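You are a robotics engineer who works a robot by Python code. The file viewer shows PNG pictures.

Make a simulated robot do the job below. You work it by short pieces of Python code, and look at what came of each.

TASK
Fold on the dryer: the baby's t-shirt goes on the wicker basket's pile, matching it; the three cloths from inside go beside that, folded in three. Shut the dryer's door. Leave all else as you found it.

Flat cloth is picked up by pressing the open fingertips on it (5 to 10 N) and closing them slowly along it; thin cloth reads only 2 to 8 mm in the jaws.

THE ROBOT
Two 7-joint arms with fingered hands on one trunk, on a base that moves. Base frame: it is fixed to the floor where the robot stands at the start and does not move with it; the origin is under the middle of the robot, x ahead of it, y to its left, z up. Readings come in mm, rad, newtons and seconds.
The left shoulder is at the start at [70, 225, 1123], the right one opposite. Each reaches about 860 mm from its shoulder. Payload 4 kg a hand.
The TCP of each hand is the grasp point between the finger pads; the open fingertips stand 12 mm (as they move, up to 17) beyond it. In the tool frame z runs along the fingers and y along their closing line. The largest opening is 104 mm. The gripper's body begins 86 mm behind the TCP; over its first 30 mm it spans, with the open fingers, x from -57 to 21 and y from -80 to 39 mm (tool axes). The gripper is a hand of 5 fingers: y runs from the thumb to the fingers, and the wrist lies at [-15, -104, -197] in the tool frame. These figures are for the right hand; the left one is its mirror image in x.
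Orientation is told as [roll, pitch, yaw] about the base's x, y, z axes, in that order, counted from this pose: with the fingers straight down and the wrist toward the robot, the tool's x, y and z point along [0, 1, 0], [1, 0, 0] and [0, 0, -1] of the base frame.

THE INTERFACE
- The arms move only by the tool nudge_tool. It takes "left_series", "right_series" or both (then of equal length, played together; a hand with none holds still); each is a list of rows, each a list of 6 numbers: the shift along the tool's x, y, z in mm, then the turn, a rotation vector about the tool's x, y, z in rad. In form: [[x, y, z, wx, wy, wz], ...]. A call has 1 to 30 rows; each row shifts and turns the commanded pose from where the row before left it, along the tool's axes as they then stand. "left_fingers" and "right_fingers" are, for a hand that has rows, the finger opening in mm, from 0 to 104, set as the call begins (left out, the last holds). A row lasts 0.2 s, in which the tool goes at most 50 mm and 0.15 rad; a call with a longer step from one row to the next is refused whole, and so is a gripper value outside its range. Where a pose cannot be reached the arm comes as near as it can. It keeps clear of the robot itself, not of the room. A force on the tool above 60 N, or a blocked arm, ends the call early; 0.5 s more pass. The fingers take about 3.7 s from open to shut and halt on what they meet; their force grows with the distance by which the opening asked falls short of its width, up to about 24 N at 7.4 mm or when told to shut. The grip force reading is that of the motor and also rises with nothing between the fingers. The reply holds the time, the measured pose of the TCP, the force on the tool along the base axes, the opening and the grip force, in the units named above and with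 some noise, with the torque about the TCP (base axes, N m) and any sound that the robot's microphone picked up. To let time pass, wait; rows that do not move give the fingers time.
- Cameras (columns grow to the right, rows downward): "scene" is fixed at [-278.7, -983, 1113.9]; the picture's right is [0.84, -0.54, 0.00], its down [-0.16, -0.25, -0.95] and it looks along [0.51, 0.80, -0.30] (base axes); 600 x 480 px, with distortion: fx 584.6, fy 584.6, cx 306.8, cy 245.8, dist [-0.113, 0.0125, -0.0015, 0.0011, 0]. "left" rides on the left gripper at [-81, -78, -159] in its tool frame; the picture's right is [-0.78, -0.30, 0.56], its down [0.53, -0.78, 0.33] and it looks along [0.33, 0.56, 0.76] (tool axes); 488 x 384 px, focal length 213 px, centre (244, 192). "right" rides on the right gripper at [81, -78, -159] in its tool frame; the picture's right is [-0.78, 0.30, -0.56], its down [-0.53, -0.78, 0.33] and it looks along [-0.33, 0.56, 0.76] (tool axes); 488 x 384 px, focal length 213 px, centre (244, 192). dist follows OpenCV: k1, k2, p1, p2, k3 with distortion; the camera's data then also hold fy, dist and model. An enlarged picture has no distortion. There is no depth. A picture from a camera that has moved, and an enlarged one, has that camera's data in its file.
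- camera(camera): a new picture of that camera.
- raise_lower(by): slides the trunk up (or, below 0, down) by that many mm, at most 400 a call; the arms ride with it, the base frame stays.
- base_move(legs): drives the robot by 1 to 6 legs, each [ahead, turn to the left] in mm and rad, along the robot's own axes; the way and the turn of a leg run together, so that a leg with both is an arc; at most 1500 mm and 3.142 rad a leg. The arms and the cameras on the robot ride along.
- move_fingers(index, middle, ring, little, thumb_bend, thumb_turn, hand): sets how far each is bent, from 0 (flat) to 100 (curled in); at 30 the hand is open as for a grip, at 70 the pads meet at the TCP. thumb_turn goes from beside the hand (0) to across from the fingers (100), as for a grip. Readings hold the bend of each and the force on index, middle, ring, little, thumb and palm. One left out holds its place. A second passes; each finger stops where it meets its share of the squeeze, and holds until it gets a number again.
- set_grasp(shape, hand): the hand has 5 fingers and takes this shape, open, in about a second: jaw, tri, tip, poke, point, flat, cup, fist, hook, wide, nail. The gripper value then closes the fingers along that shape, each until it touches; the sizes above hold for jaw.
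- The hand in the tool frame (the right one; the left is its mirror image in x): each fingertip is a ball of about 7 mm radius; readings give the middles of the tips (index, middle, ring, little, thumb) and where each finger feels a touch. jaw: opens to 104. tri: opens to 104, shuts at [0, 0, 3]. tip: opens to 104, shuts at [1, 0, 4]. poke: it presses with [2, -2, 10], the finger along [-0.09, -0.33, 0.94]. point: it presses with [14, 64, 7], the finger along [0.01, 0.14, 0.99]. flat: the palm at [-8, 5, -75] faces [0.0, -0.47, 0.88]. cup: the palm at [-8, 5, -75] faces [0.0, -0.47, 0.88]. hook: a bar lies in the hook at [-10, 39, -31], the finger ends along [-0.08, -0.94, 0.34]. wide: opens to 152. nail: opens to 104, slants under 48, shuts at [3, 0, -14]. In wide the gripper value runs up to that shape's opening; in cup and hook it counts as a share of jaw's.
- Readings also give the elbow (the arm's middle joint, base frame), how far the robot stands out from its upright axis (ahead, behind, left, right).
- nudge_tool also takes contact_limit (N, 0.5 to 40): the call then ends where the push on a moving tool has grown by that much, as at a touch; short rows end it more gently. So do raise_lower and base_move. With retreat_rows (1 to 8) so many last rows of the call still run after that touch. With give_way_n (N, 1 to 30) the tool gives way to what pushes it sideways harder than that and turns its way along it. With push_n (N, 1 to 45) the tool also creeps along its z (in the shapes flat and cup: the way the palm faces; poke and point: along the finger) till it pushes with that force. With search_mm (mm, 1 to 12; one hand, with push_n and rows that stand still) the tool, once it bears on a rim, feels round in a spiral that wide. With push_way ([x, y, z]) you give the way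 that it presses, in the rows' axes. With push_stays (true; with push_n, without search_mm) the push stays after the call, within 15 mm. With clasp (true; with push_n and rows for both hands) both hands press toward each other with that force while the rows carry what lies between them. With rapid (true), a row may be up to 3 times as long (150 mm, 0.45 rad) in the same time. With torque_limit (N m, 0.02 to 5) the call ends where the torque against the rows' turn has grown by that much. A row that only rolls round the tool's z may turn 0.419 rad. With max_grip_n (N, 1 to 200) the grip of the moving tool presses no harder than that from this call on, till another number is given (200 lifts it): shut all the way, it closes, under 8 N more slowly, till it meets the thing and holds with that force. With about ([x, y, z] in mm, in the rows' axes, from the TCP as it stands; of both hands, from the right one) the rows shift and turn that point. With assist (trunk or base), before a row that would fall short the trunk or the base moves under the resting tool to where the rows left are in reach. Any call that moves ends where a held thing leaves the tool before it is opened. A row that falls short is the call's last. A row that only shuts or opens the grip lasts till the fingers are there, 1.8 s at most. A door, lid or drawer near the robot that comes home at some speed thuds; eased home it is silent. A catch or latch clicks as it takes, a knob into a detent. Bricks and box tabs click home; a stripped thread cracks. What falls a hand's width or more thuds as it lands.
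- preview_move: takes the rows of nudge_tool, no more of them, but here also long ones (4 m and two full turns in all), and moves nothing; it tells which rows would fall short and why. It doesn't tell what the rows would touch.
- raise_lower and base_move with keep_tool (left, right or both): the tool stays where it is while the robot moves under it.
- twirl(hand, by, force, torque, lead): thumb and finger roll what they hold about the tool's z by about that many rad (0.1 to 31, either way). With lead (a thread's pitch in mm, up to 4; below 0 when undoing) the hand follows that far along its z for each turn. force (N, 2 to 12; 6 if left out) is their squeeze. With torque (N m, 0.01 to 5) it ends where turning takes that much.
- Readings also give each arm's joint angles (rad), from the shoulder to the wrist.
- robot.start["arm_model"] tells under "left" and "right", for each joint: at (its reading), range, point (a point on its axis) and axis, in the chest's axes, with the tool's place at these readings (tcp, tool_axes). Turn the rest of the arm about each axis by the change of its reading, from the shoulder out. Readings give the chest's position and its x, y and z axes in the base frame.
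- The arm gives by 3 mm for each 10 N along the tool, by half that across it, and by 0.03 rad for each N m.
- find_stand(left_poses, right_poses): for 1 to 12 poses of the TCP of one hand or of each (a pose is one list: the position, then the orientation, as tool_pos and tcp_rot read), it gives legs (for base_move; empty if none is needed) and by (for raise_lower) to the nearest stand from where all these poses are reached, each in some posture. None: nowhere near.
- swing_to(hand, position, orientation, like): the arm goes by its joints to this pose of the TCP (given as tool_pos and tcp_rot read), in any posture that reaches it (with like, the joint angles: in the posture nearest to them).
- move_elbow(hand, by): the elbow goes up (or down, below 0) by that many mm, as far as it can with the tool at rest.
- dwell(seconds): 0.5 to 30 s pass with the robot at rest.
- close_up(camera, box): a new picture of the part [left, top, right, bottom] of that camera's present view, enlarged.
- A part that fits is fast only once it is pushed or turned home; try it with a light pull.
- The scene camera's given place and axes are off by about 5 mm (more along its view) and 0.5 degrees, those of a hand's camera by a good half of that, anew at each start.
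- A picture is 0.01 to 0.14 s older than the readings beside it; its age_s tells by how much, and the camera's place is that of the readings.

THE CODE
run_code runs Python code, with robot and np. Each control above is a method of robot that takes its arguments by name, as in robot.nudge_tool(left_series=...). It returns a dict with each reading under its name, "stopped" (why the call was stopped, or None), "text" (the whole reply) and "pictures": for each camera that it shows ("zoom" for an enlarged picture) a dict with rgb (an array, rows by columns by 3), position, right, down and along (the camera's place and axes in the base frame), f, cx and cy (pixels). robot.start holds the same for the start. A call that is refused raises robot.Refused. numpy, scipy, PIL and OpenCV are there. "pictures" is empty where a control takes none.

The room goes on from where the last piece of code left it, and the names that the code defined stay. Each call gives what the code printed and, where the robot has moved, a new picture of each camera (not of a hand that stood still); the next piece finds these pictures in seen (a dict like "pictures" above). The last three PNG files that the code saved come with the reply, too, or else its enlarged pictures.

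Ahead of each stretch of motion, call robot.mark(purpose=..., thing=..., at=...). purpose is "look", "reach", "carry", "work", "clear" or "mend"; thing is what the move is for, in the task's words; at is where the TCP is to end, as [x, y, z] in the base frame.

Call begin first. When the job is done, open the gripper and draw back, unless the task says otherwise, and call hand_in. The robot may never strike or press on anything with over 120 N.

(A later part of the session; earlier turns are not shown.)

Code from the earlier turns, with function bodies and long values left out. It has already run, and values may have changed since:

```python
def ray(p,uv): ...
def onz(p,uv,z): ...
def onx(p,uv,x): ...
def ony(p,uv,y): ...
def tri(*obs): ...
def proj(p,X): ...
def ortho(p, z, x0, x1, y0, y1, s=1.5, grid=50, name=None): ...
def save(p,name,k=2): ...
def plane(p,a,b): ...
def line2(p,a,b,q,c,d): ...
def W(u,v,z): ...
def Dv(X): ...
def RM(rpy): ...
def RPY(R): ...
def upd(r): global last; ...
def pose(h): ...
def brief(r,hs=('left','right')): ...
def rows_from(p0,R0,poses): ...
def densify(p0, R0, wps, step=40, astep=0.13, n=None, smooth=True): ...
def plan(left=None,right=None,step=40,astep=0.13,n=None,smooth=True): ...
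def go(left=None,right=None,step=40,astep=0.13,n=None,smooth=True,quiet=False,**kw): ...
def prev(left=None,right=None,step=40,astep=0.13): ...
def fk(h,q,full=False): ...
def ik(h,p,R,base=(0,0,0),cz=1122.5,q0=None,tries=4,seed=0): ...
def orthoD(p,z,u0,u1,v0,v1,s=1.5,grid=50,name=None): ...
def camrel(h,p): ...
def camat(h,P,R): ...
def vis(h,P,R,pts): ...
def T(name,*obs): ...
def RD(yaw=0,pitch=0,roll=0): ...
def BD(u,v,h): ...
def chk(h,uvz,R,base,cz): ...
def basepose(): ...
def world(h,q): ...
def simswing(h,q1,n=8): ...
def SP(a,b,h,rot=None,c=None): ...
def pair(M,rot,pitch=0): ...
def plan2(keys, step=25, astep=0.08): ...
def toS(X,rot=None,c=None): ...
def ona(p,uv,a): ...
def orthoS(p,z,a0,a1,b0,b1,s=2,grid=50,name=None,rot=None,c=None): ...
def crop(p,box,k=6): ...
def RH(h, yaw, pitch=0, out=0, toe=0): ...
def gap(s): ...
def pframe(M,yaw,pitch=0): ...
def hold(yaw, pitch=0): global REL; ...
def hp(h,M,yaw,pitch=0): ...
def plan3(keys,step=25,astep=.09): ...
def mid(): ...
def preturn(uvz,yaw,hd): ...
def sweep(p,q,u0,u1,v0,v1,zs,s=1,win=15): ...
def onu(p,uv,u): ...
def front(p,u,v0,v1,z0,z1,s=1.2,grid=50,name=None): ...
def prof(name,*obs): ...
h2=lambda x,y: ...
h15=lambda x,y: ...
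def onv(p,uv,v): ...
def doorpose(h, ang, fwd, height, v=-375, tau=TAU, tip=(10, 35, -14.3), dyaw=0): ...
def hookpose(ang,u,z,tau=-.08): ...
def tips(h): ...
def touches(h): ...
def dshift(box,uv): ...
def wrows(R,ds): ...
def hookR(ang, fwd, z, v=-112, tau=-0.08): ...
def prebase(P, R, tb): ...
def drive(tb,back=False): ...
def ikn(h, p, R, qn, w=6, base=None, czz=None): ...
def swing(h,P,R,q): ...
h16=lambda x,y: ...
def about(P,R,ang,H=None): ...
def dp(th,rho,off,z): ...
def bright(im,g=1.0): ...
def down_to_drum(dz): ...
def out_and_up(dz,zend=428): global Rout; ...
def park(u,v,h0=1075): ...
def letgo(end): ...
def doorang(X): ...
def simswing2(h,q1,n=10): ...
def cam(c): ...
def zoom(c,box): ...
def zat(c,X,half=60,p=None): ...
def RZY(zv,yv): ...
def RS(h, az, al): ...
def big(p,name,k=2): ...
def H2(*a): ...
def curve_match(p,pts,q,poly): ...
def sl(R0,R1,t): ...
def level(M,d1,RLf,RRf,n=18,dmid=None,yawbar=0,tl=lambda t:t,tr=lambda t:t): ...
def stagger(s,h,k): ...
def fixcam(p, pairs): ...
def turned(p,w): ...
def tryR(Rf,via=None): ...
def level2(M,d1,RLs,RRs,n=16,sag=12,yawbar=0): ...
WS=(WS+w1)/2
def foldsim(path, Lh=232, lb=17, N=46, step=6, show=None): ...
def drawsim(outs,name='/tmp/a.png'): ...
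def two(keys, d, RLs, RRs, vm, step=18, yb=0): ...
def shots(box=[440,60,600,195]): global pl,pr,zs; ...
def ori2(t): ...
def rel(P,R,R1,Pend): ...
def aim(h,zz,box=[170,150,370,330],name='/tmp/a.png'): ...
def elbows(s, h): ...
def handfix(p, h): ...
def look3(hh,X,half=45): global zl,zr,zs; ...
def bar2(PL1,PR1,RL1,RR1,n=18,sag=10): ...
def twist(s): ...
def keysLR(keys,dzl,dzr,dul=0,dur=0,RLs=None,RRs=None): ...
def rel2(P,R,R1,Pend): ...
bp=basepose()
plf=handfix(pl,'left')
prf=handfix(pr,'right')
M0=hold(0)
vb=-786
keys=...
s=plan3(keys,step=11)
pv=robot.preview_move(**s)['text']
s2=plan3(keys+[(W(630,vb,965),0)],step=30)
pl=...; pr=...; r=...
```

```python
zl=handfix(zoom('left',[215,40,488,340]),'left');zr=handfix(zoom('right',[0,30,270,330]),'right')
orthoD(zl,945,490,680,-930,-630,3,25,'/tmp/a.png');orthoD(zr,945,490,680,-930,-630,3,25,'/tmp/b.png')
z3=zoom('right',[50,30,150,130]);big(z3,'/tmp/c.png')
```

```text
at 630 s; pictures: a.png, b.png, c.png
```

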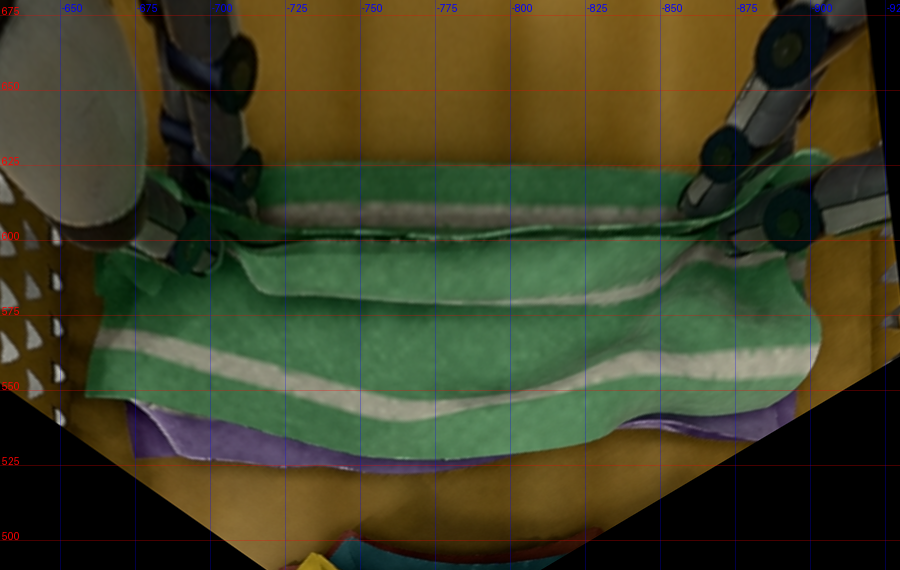

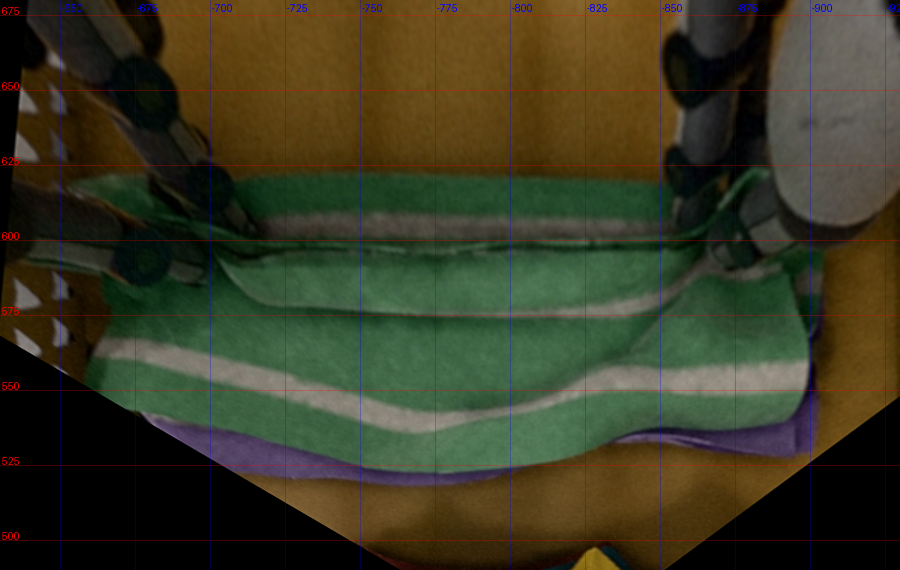

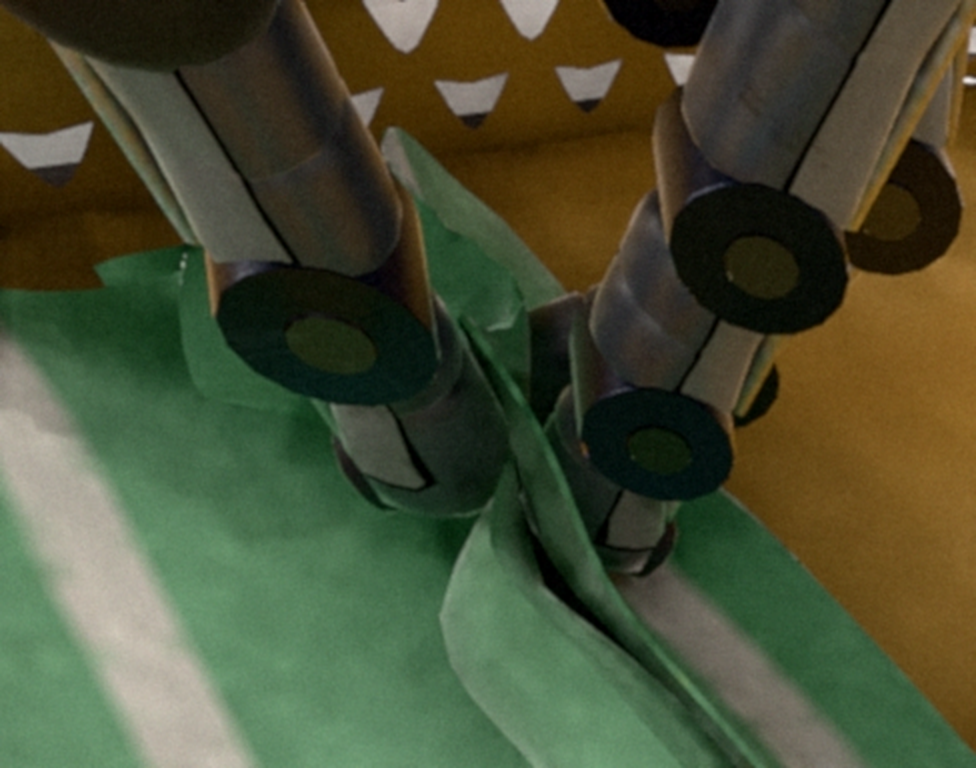

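```python
M0=hold(0)
def plan4(keys,step=11):
    # keys: (u,z,left lowered by); both hands keep their turn
    (PL,RL),(PR,RR)=pose('left'),pose('right');dl=Dv(PL);dr=Dv(PR)
    return plan([(W(u,dl[1],z-dz),RL) for u,z,dz in keys],[(W(u,dr[1],z),RR) for u,z,dz in keys],step=step)
up=[(612,985,3),(626,1020,8),(640,1050,15),(642,1062,18)]
s=plan4(up,15)
pv=robot.preview_move(**s)['text'];print(pv[:100],gap(s).min(),len(s['left_series']));elbows(s,'right')
if pv.startswith('every'):
    robot.mark(purpose='mend',thing='green cloth',at=list(W(548,vb,956)))
    r=upd(robot.nudge_tool(**s));brief(r)
    pl=cam('left');pr=cam('right');big(pl,'/tmp/a.png');big(pr,'/tmp/b.png')
```

```text
every row is in reach
left fingertips at the last pose, as now bent (base frame): [[763.0, -579.0, 1 18.0 8
right margin 0.33 err 0.1 lowest elbow 1229 end q [ 1.6   0.27 -1.7   0.36  2.15 -1.07 -0.74] [ 261. -824. 1263.]
t 631.9 stopped None
left [ 761.7 -570.6 1043.7] D [ 642.3 -702.3 1043.7] [-0.045 -0.003 -0.161] F [0.8, 0.2, -1.2] open 0.0 grip 14.3 ff [0.0, 0.0, 0.0, 0.1, 0.0, 0.1] elb [513.0, -258.0, 1252.0]
right [ 792.5 -734.2 1062.3] D [ 642.2 -868.7 1062.3] [0.054 0.002 0.543] F [-2.7, -0.6, 1.3] open 0.0 grip 13.7 ff [0.0, 0.0, 0.0, 0.0, 0.1, 0.0] elb [409.0, -770.0, 1262.0]
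at 632 s; pictures: scene, right, left, a.png, b.png
```

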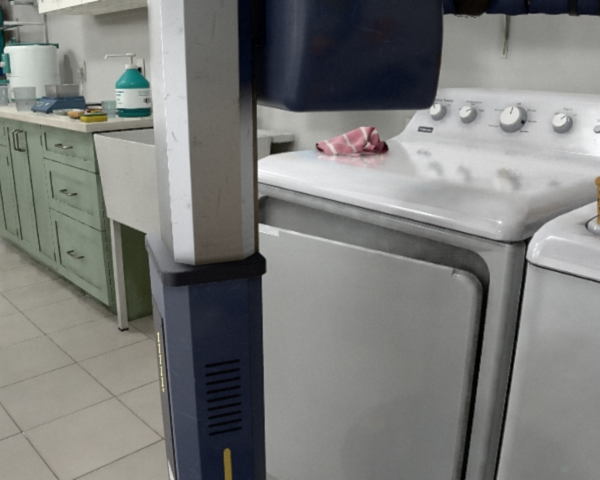

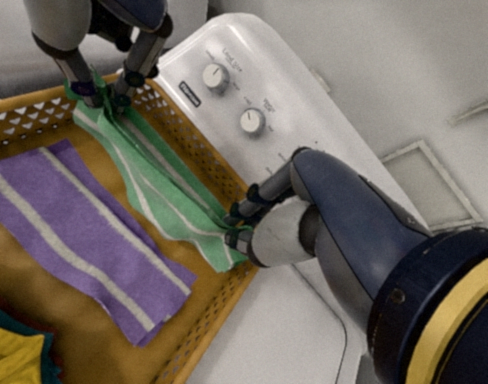

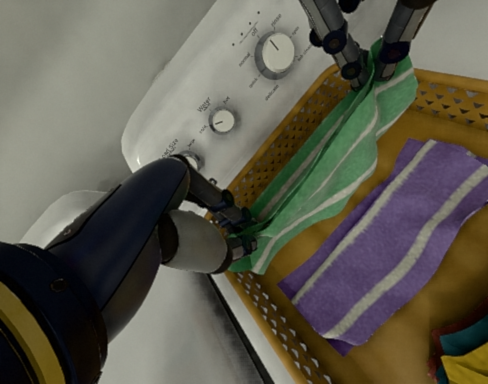

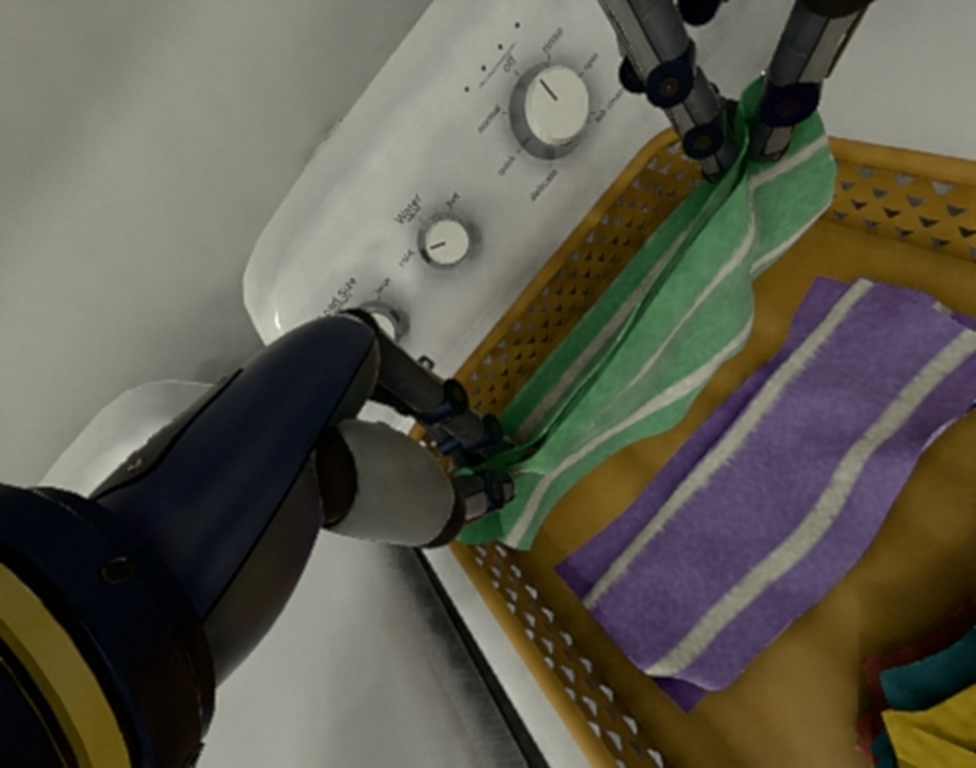

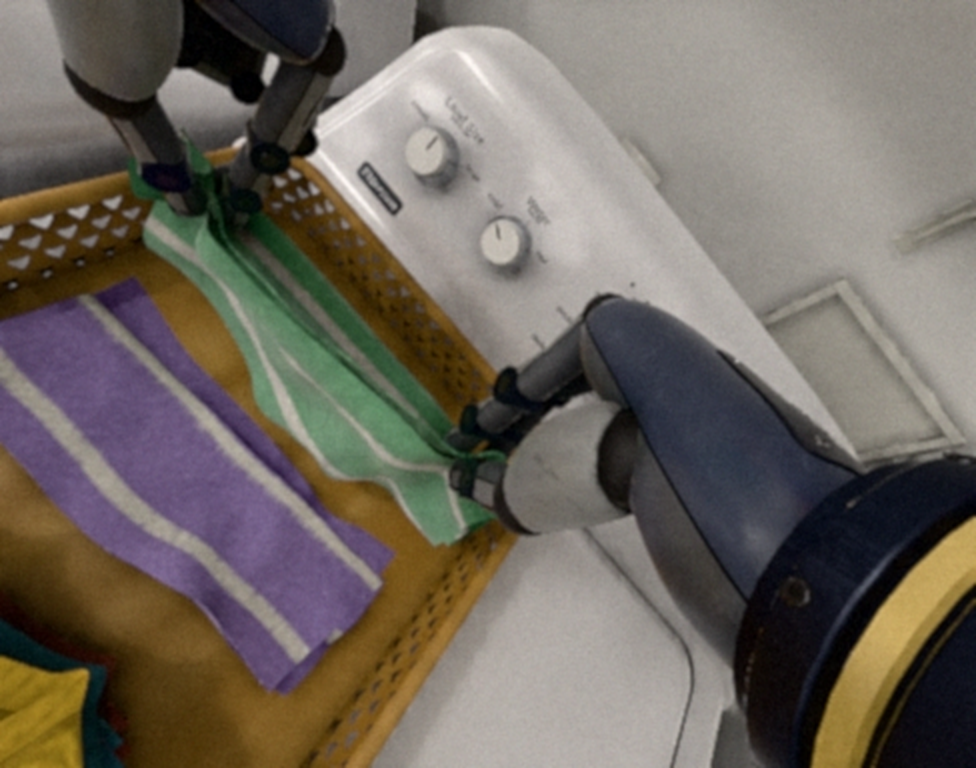

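```python
dn=[(636,1046,18),(622,1033,17),(604,1017,15),(585,999,11),(562,976,6),(546,960,3)]
s=plan4(dn,10)
pv=robot.preview_move(**s)['text'];print(pv[:30],gap(s).min(),len(s['left_series']));elbows(s,'right')
if pv.startswith('every'):
    robot.mark(purpose='carry',thing='green cloth',at=list(W(546,vb,959)))
    r=upd(robot.nudge_tool(**s));brief(r)
    zl=handfix(zoom('left',[170,20,440,320]),'left');zr=handfix(zoom('right',[20,20,290,320]),'right')
    big(zl,'/tmp/a.png');big(zr,'/tmp/b.png');orthoD(zl,945,490,680,-930,-630,3,25,'/tmp/c.png')
```

```text
every row is in reach
left fin 17.0 15
right margin 0.39 err 0.1 lowest elbow 1235 end q [ 1.51  0.7  -1.8   1.13  1.98 -0.73 -0.47] [ 157. -925. 1235.]
t 635.9 stopped None
left [ 666.4 -589.   956.7] D [ 545.3 -702.6  956.7] [-0.045 -0.007 -0.162] F [2.7, 1.1, 2.8] open 0.0 grip 14.5 ff [0.0, 0.0, 0.0, 0.0, 0.0, 0.1] elb [512.0, -249.0, 1214.0]
right [ 697.5 -752.5  959.9] D [ 545.4 -869.1  959.9] [0.052 0.002 0.543] F [-0.7, -2.5, 1.9] open 0.0 grip 14.2 ff [0.1, 0.0, 0.0, 0.1, 0.0, 0.1] elb [329.0, -882.0, 1244.0]
at 636 s; pictures: scene, right, left, a.png, b.png, c.png
```

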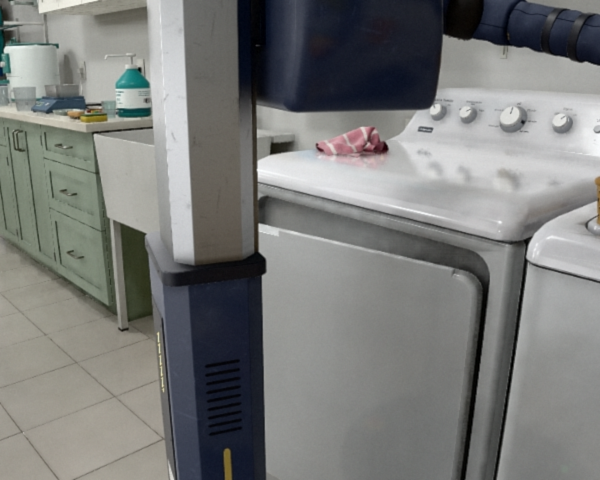

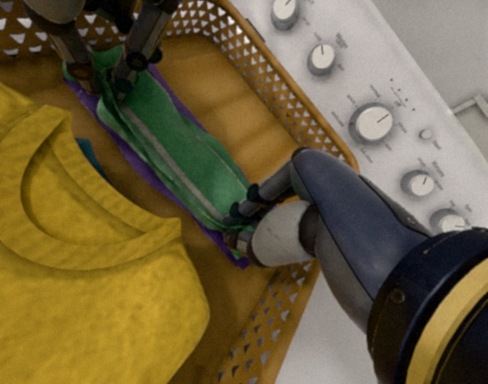

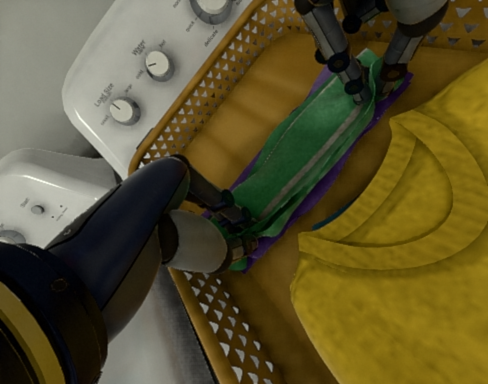

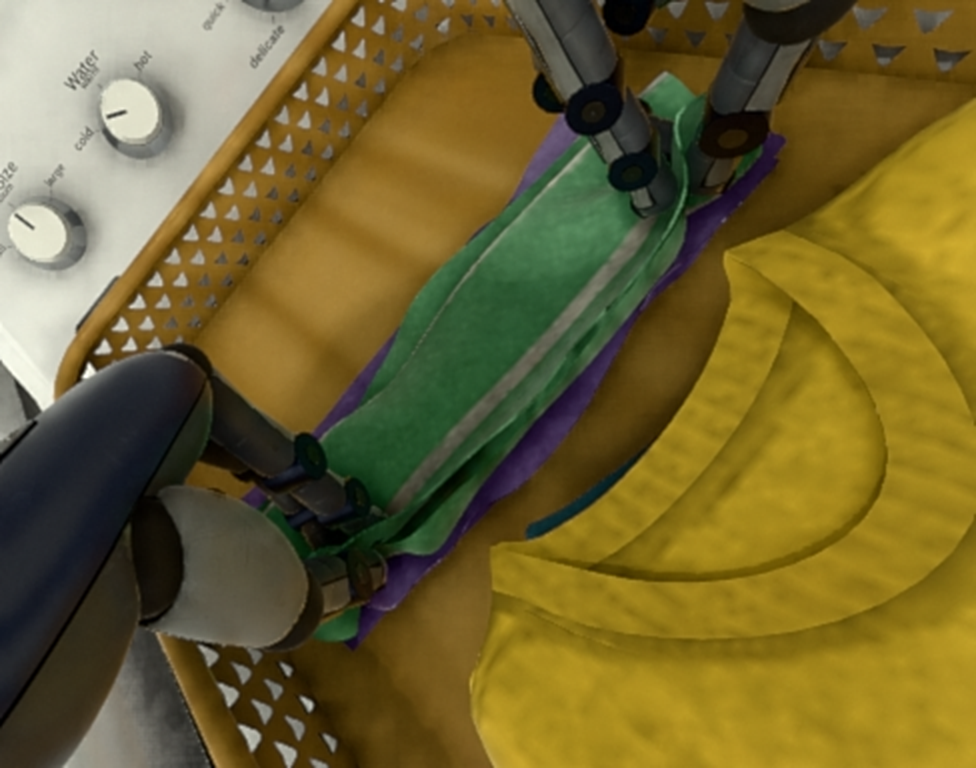

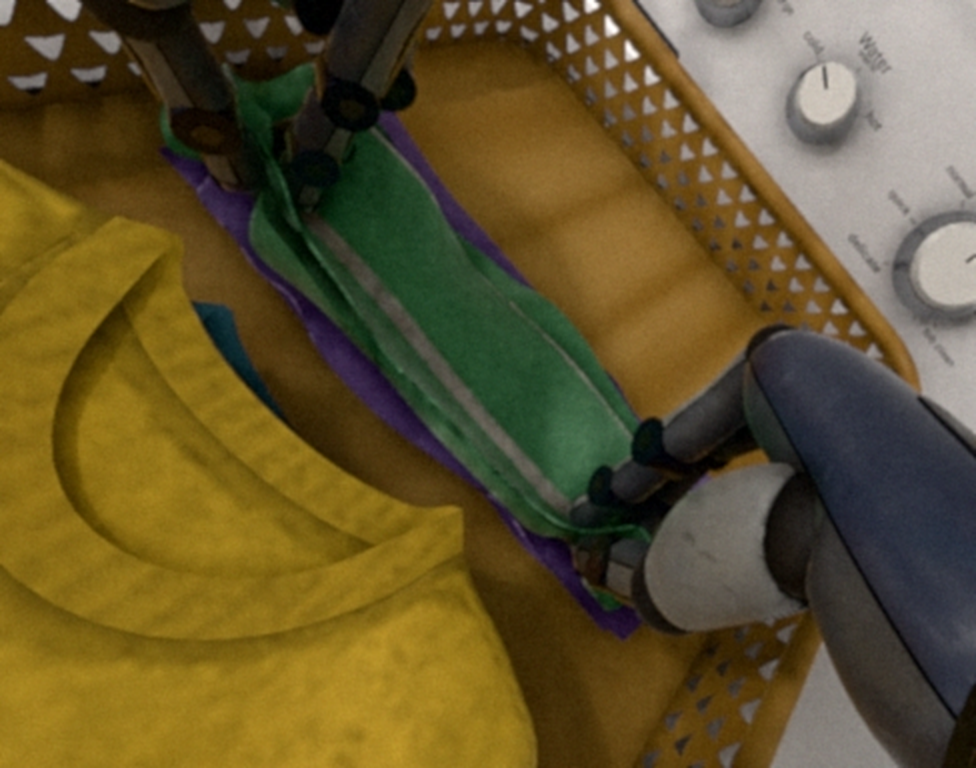

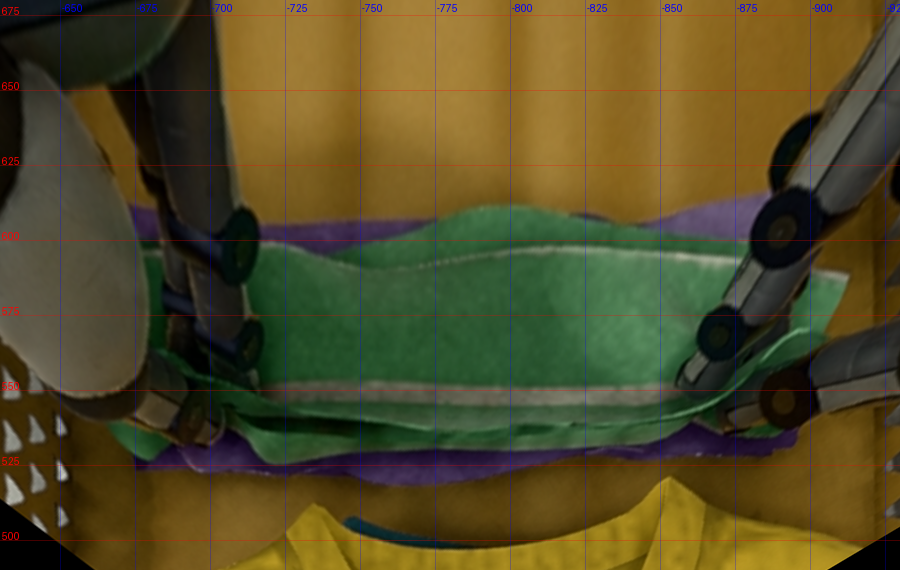

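```python
(PL,RL),(PR,RR)=pose('left'),pose('right')
ds=[W(1.5,0,-1),W(2,0,0),W(2,0,0.5),W(1.5,0,2),W(0,0,5),W(0,0,10),W(0,0,18),W(0,0,25),W(0,0,25),W(0,0,20)]
s={'left_series':wrows(RL,ds),'right_series':wrows(RR,ds)}
robot.mark(purpose='clear',thing='green cloth',at=list(W(552,vb,1063)))
r=upd(robot.nudge_tool(**s,left_fingers=30,right_fingers=30));brief(r)
zl=handfix(zoom('left',[210,70,450,310]),'left');zr=handfix(zoom('right',[30,80,270,320]),'right')
big(zl,'/tmp/a.png');big(zr,'/tmp/b.png');orthoD(zl,945,490,680,-930,-630,3,25,'/tmp/c.png')
```

```text
t 638.2 stopped None
left [ 674.  -587.3 1061.8] D [ 553.1 -702.4 1061.8] [-0.045 -0.005 -0.159] F [1.2, 1.2, -0.3] open 30.1 grip 0.0 ff [0.0, 0.0, 0.0, 0.1, 0.0, 0.0] elb [516.0, -242.0, 1269.0]
right [ 705.1 -751.7 1064.8] D [ 553.1 -869.7 1064.8] [0.051 0.002 0.543] F [-1.0, -2.6, 0.9] open 31.6 grip 0.1 ff [0.0, 0.0, 0.0, 0.0, 0.1, 0.1] elb [325.0, -883.0, 1292.0]
at 638 s; pictures: scene, right, left, a.png, b.png, c.png
```

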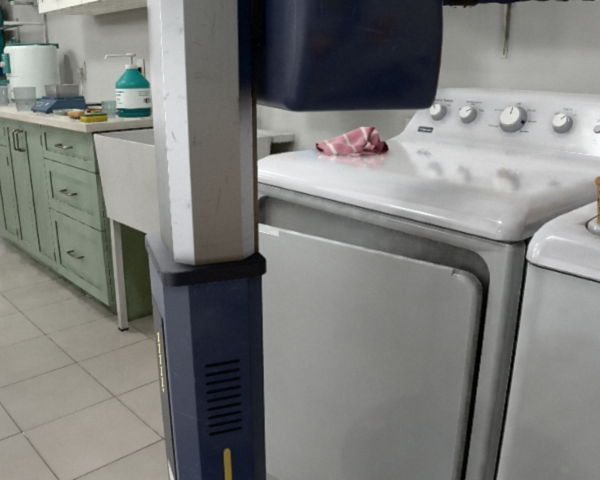

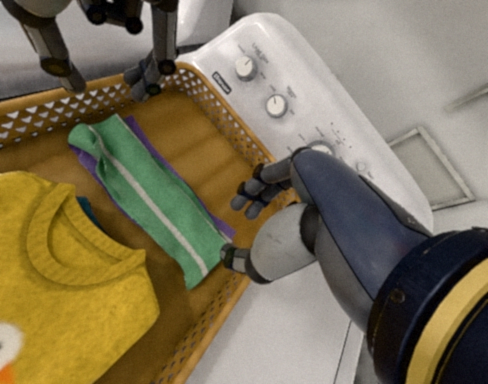

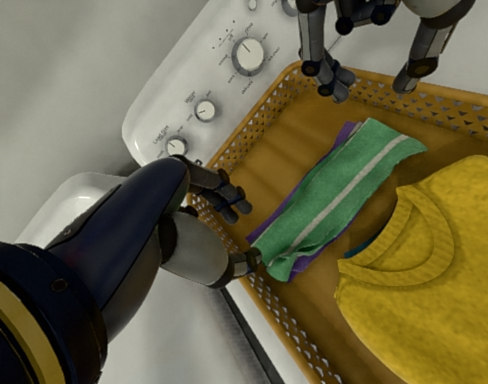

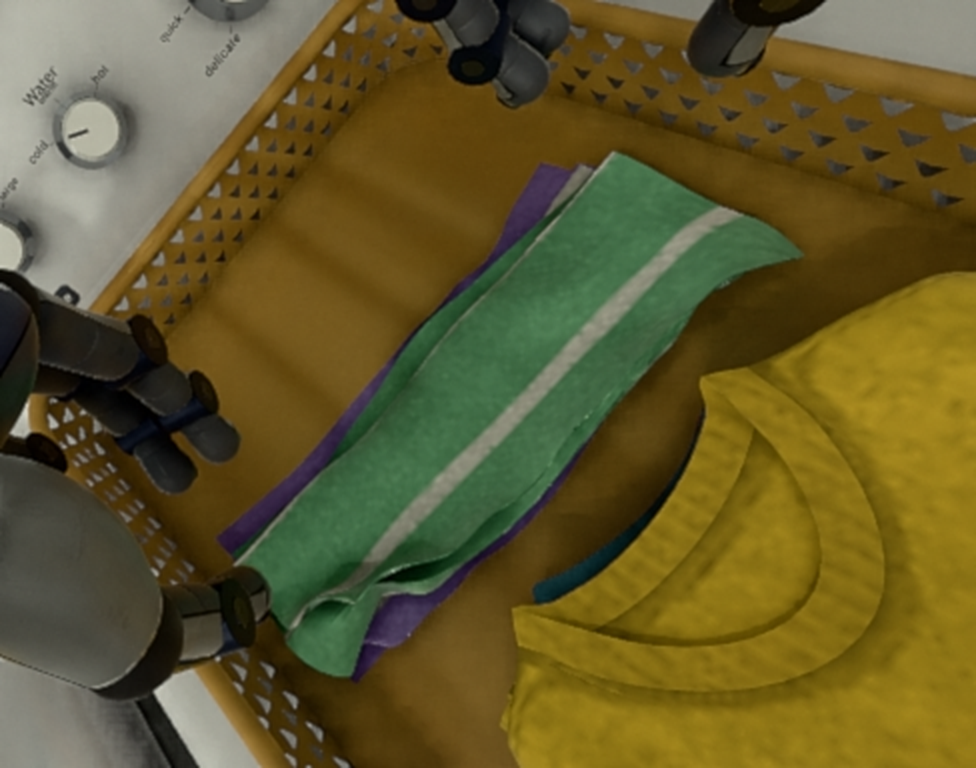

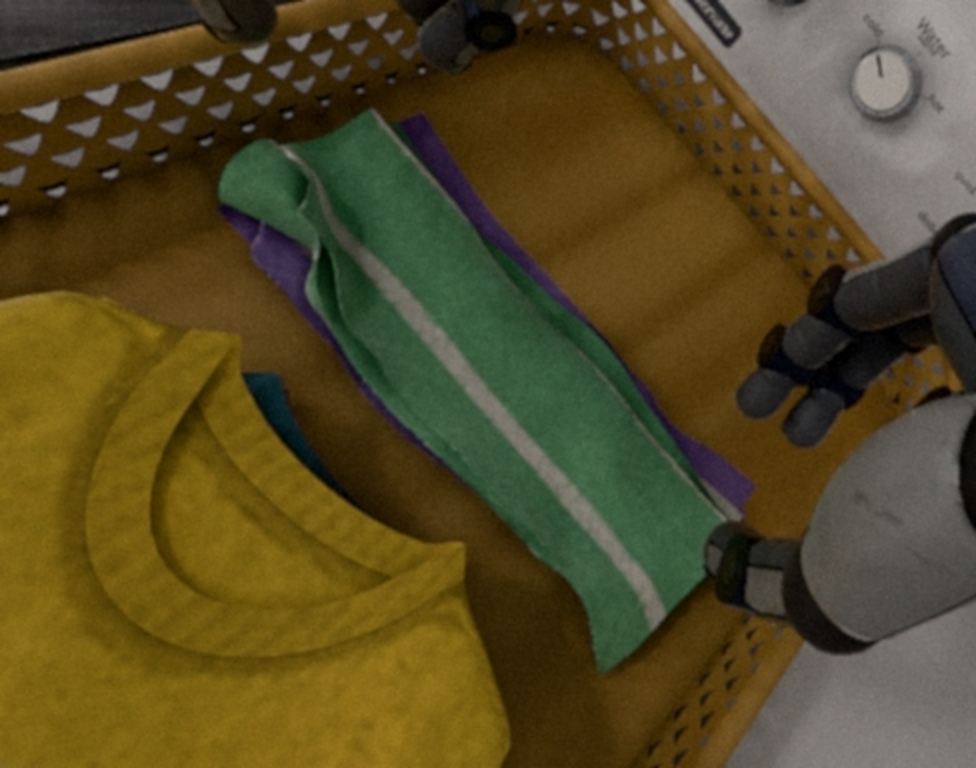

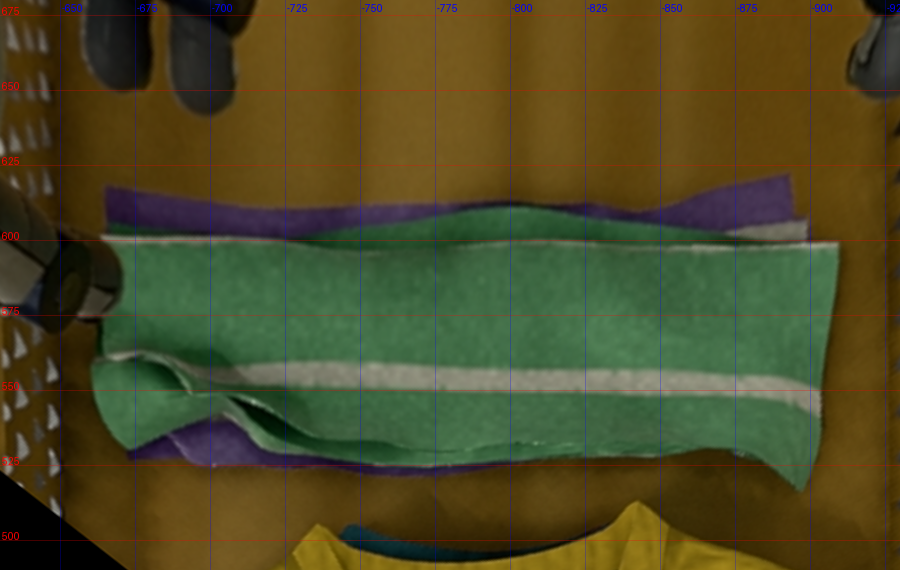

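```python
bp=basepose()
robot.mark(purpose='reach',thing='pink cloth',at=list(W(520,-50,945)))
r=upd(robot.base_move(legs=[[0,float(.11-bp[2])]]));brief(r);print(basepose())
s=plan([(W(505,-62,1050),RH('left',.55,0,0))],[(W(560,-450,1150),RS('right',1.38,1.0))],step=36,astep=.11)
pv=robot.preview_move(**s)['text'];print(pv[:100],gap(s),len(s['left_series']));elbows(s,'right');elbows(s,'left')
```

```text
t 640.1 stopped None
left [ 692.3 -298.5 1061.5] D [ 624.7 -422.  1061.5] [-0.045 -0.005  0.309] F [-0.9, 1.9, 1.0] open 30.1 grip 0.0 ff [0.1, 0.0, 0.0, 0.0, 0.1, 0.1] elb [394.0, -61.0, 1269.0]
right [ 794.3 -430.8 1063.6] D [ 700.4 -571.  1063.6] [0.052 0.002 1.012] F [0.6, -0.7, -0.9] open 31.6 grip 0.0 ff [0.0, 0.0, 0.0, 0.0, 0.0, 0.0] elb [515.0, -719.0, 1292.0]
[   1.229 -412.52     0.097]
every row is in reach
left fingertips at the last pose, as now bent (base frame): [[529.0, 42.0, 104 [ 36.  56.  76.  97. 119. 141. 163. 186. 198. 206. 216. 226. 237.] 13
right margin 0.34 err 0.0 lowest elbow 1294 end q [ 1.83  1.02 -1.91  2.18  0.58 -0.61  2.42] [ 302. -882. 1297.]
left margin 0.47 err 0.0 lowest elbow 1270 end q [ 1.77  1.08 -1.84  2.05  0.96 -1.37  1.51] [ 191.  115. 1285.]
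at 640 s; pictures: scene, right, left
```

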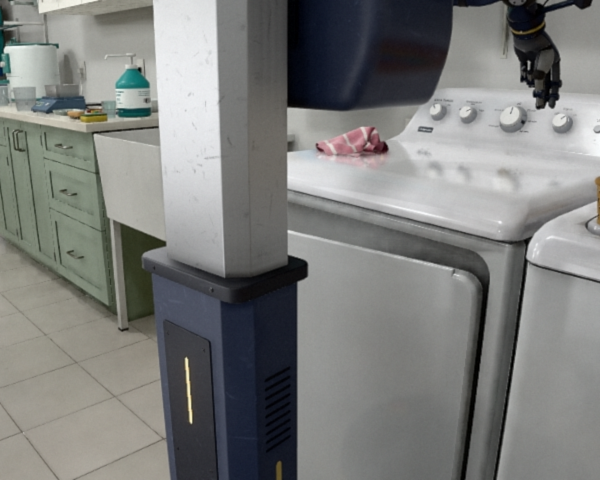

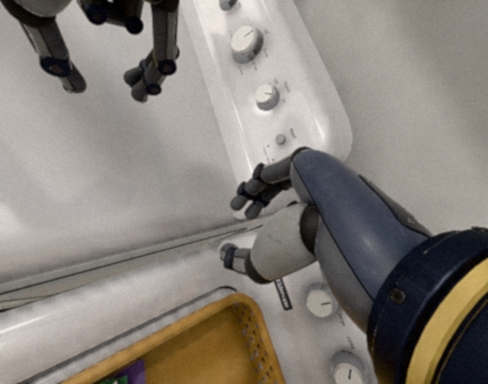

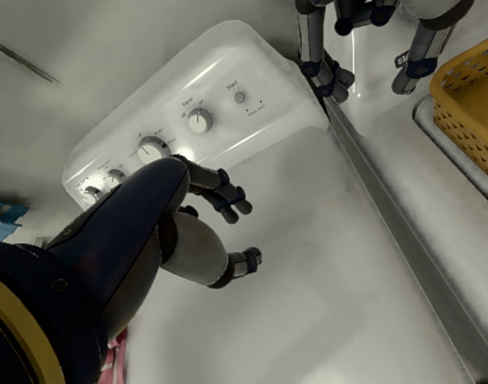

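```python
s=plan([(W(505,-66,1030),RH('left',.55,0,0))],[(W(610,-450,1160),RS('right',1.38,1.15))],step=36,astep=.11)
pv=robot.preview_move(**s)['text'];print(pv[:30],gap(s).min(),len(s['left_series']));elbows(s,'right')
if pv.startswith('every'):
    r=upd(robot.nudge_tool(**s,right_fingers=24));brief(r)
    pl=cam('left');big(pl,'/tmp/b.png')
    zl=handfix(zat('left',W(550,0,930),110),'left');orthoD(zl,928,440,680,-110,130,3.5,25,'/tmp/a.png')
    zs=turned(zoom('scene',[305,105,400,175]),WS);big(zs,'/tmp/c.png')
```

```text
every row is in reach
left fin 38.0 14
right margin 0.44 err 0.1 lowest elbow 1283 end q [ 1.74  0.99 -1.87  2.    0.43 -0.41  2.57] [ 313. -874. 1283.]
t 644.3 stopped None
left [ 508.    29.9 1030.3] D [ 504.7  -65.1 1030.3] [0.002 0.002 0.733] F [0.8, -0.8, 1.5] open 30.1 grip 0.0 ff [0.0, 0.0, 0.1, 0.0, 0.0, 0.0] elb [169.0, 150.0, 1261.0]
right [ 683.  -327.8 1160.4] D [ 610.2 -449.1 1160.4] [ 1.15   0.004 -0.003] F [3.5, -0.7, 1.9] open 23.8 grip 0.2 ff [0.0, 0.0, 0.1, 0.0, 0.0, 0.0] elb [469.0, -804.0, 1244.0]
at 644 s; pictures: scene, right, left, b.png, a.png, c.png
```

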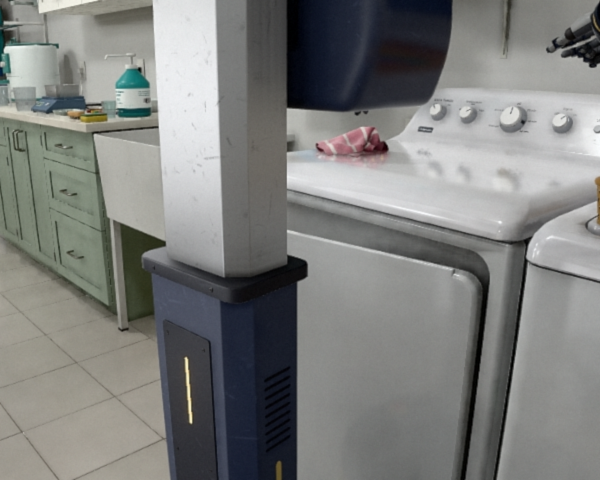

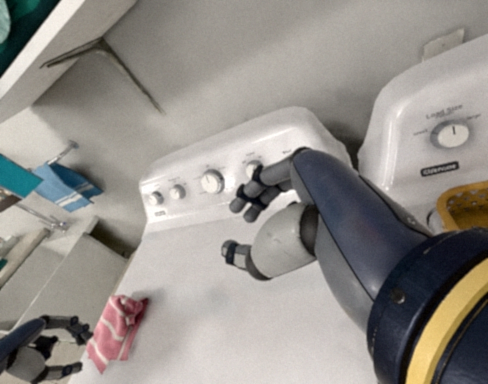

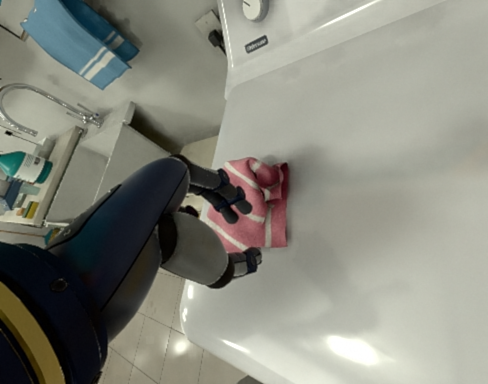

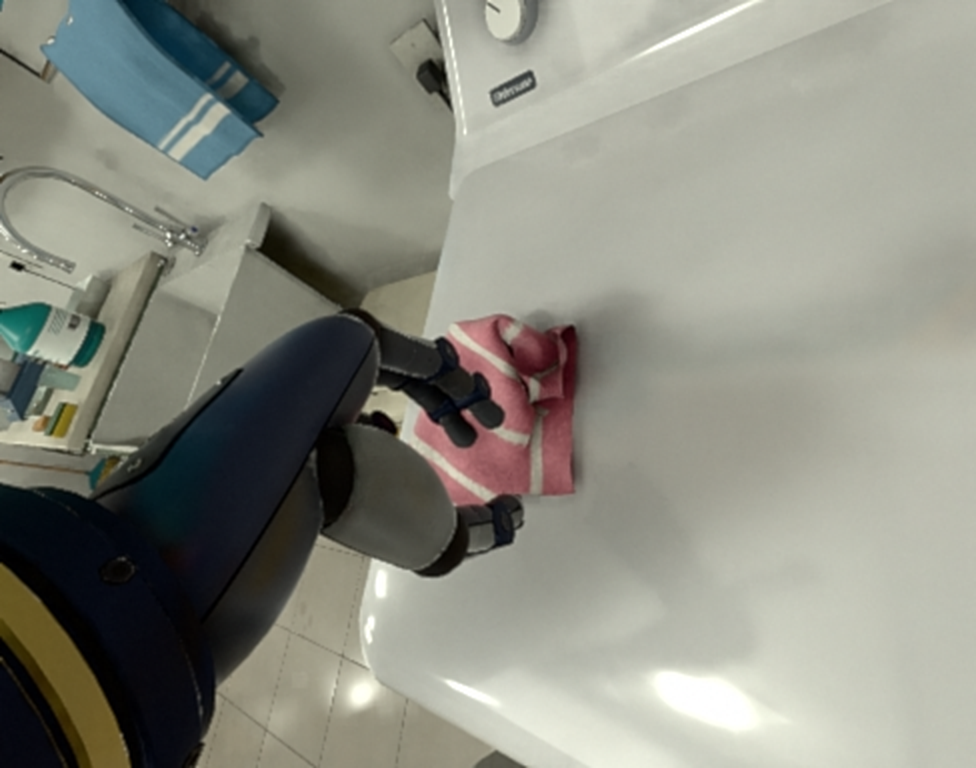

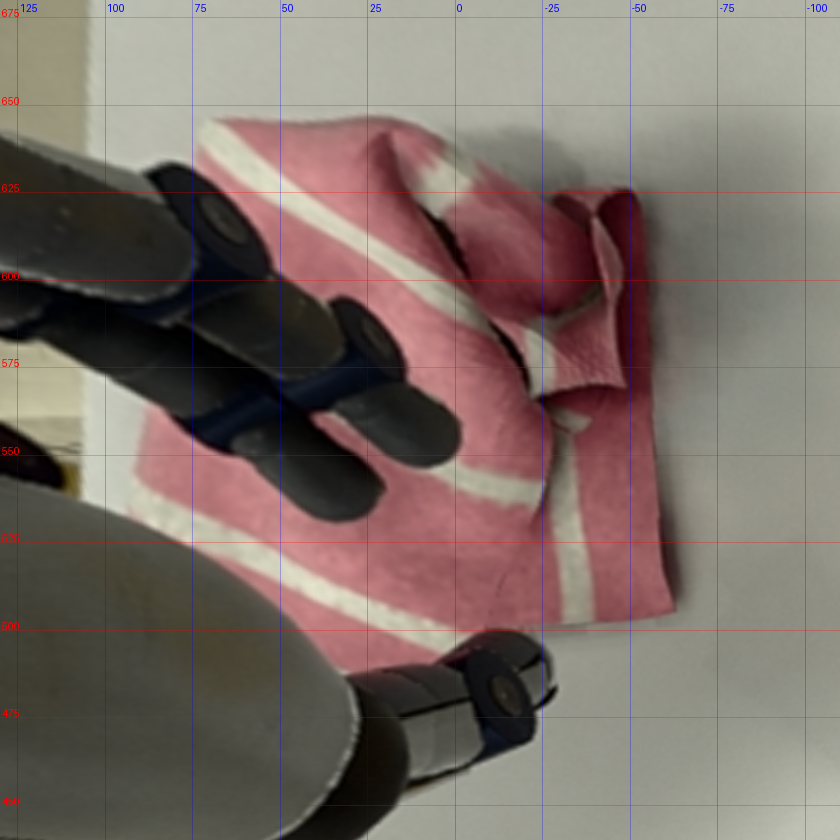

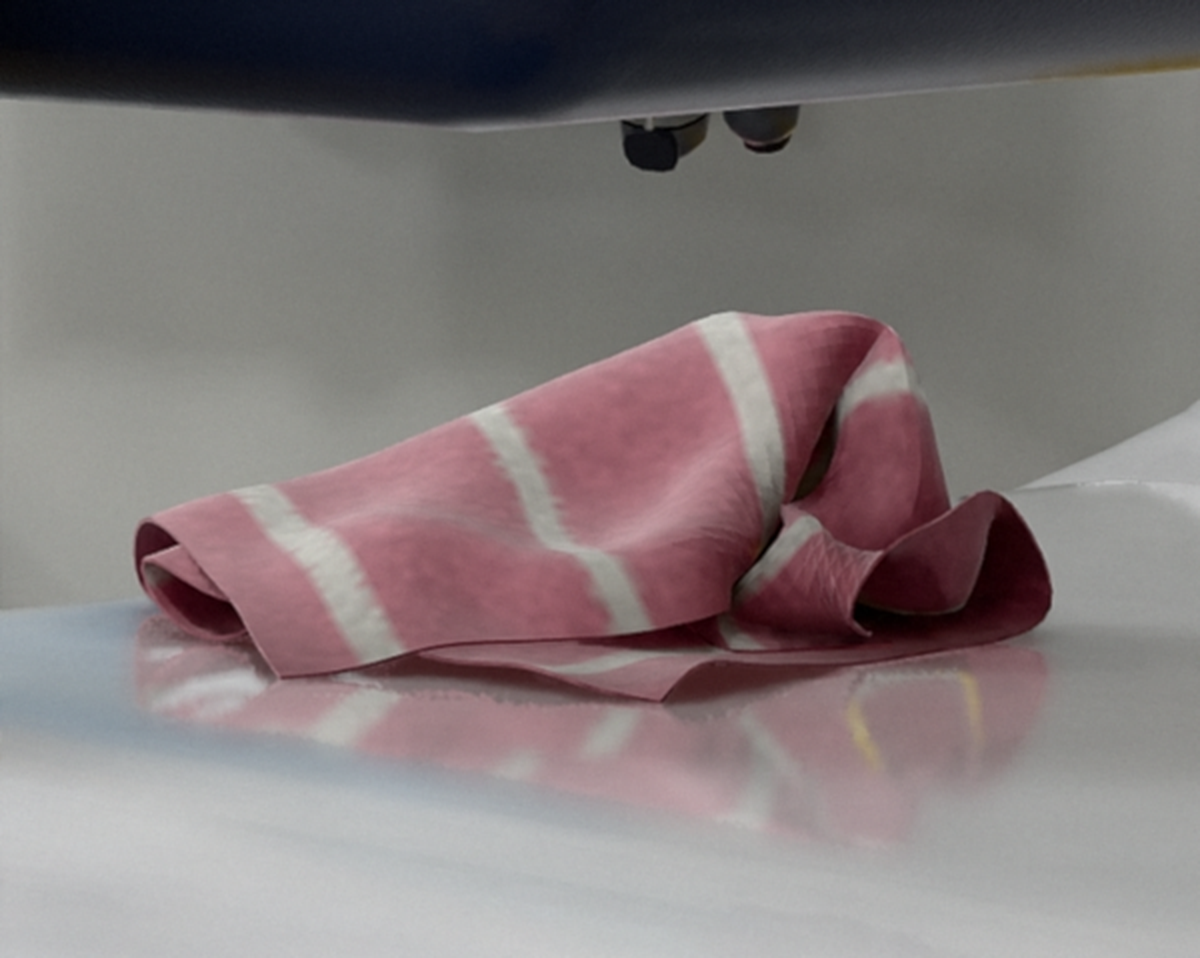

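```python
tipB=T('Bt',(zl,tuple(np.array(proj(zl,W(505,-62.5,928))).ravel())),(zs,H2(665,700)))
yw=.8;c=np.array([504.5,-63])+11*np.array([np.cos(yw),np.sin(yw)]);print(c)
Rp=RH('left',yw,0,0)
s=plan([(W(c[0],c[1],975),Rp),(W(c[0],c[1],948),Rp)],step=20)
pv=robot.preview_move(**s)['text'];print(pv[:30])
if pv.startswith('every'):
    r=upd(robot.nudge_tool(**s));brief(r,['left']);print(tips('left')[[0,1,4]])
    z=aim('left',926);zs=turned(zoom('scene',[320,115,400,175]),WS);big(zs,'/tmp/c.png')
```

```text
Bt D [505.7 -65.3 930.9] [1.7, 1.7]
[512.164 -55.109]
every row is in reach
left fin
t 645.7 stopped None
left [513.5  40.5 947.8] D [512.1 -55.7 947.8] [-0.002  0.002  0.99 ] F [0.7, -1.2, 2.4] open 30.1 grip 0.0 ff [0.0, 0.0, 0.0, 0.0, 0.0, 0.1] elb [200.0, 138.0, 1225.0]
[[533.8 -46.2 943.5]
 [520.  -33.8 943.5]
 [496.4 -72.9 945. ]]
at 646 s; pictures: scene, left, a.png, c.png
```

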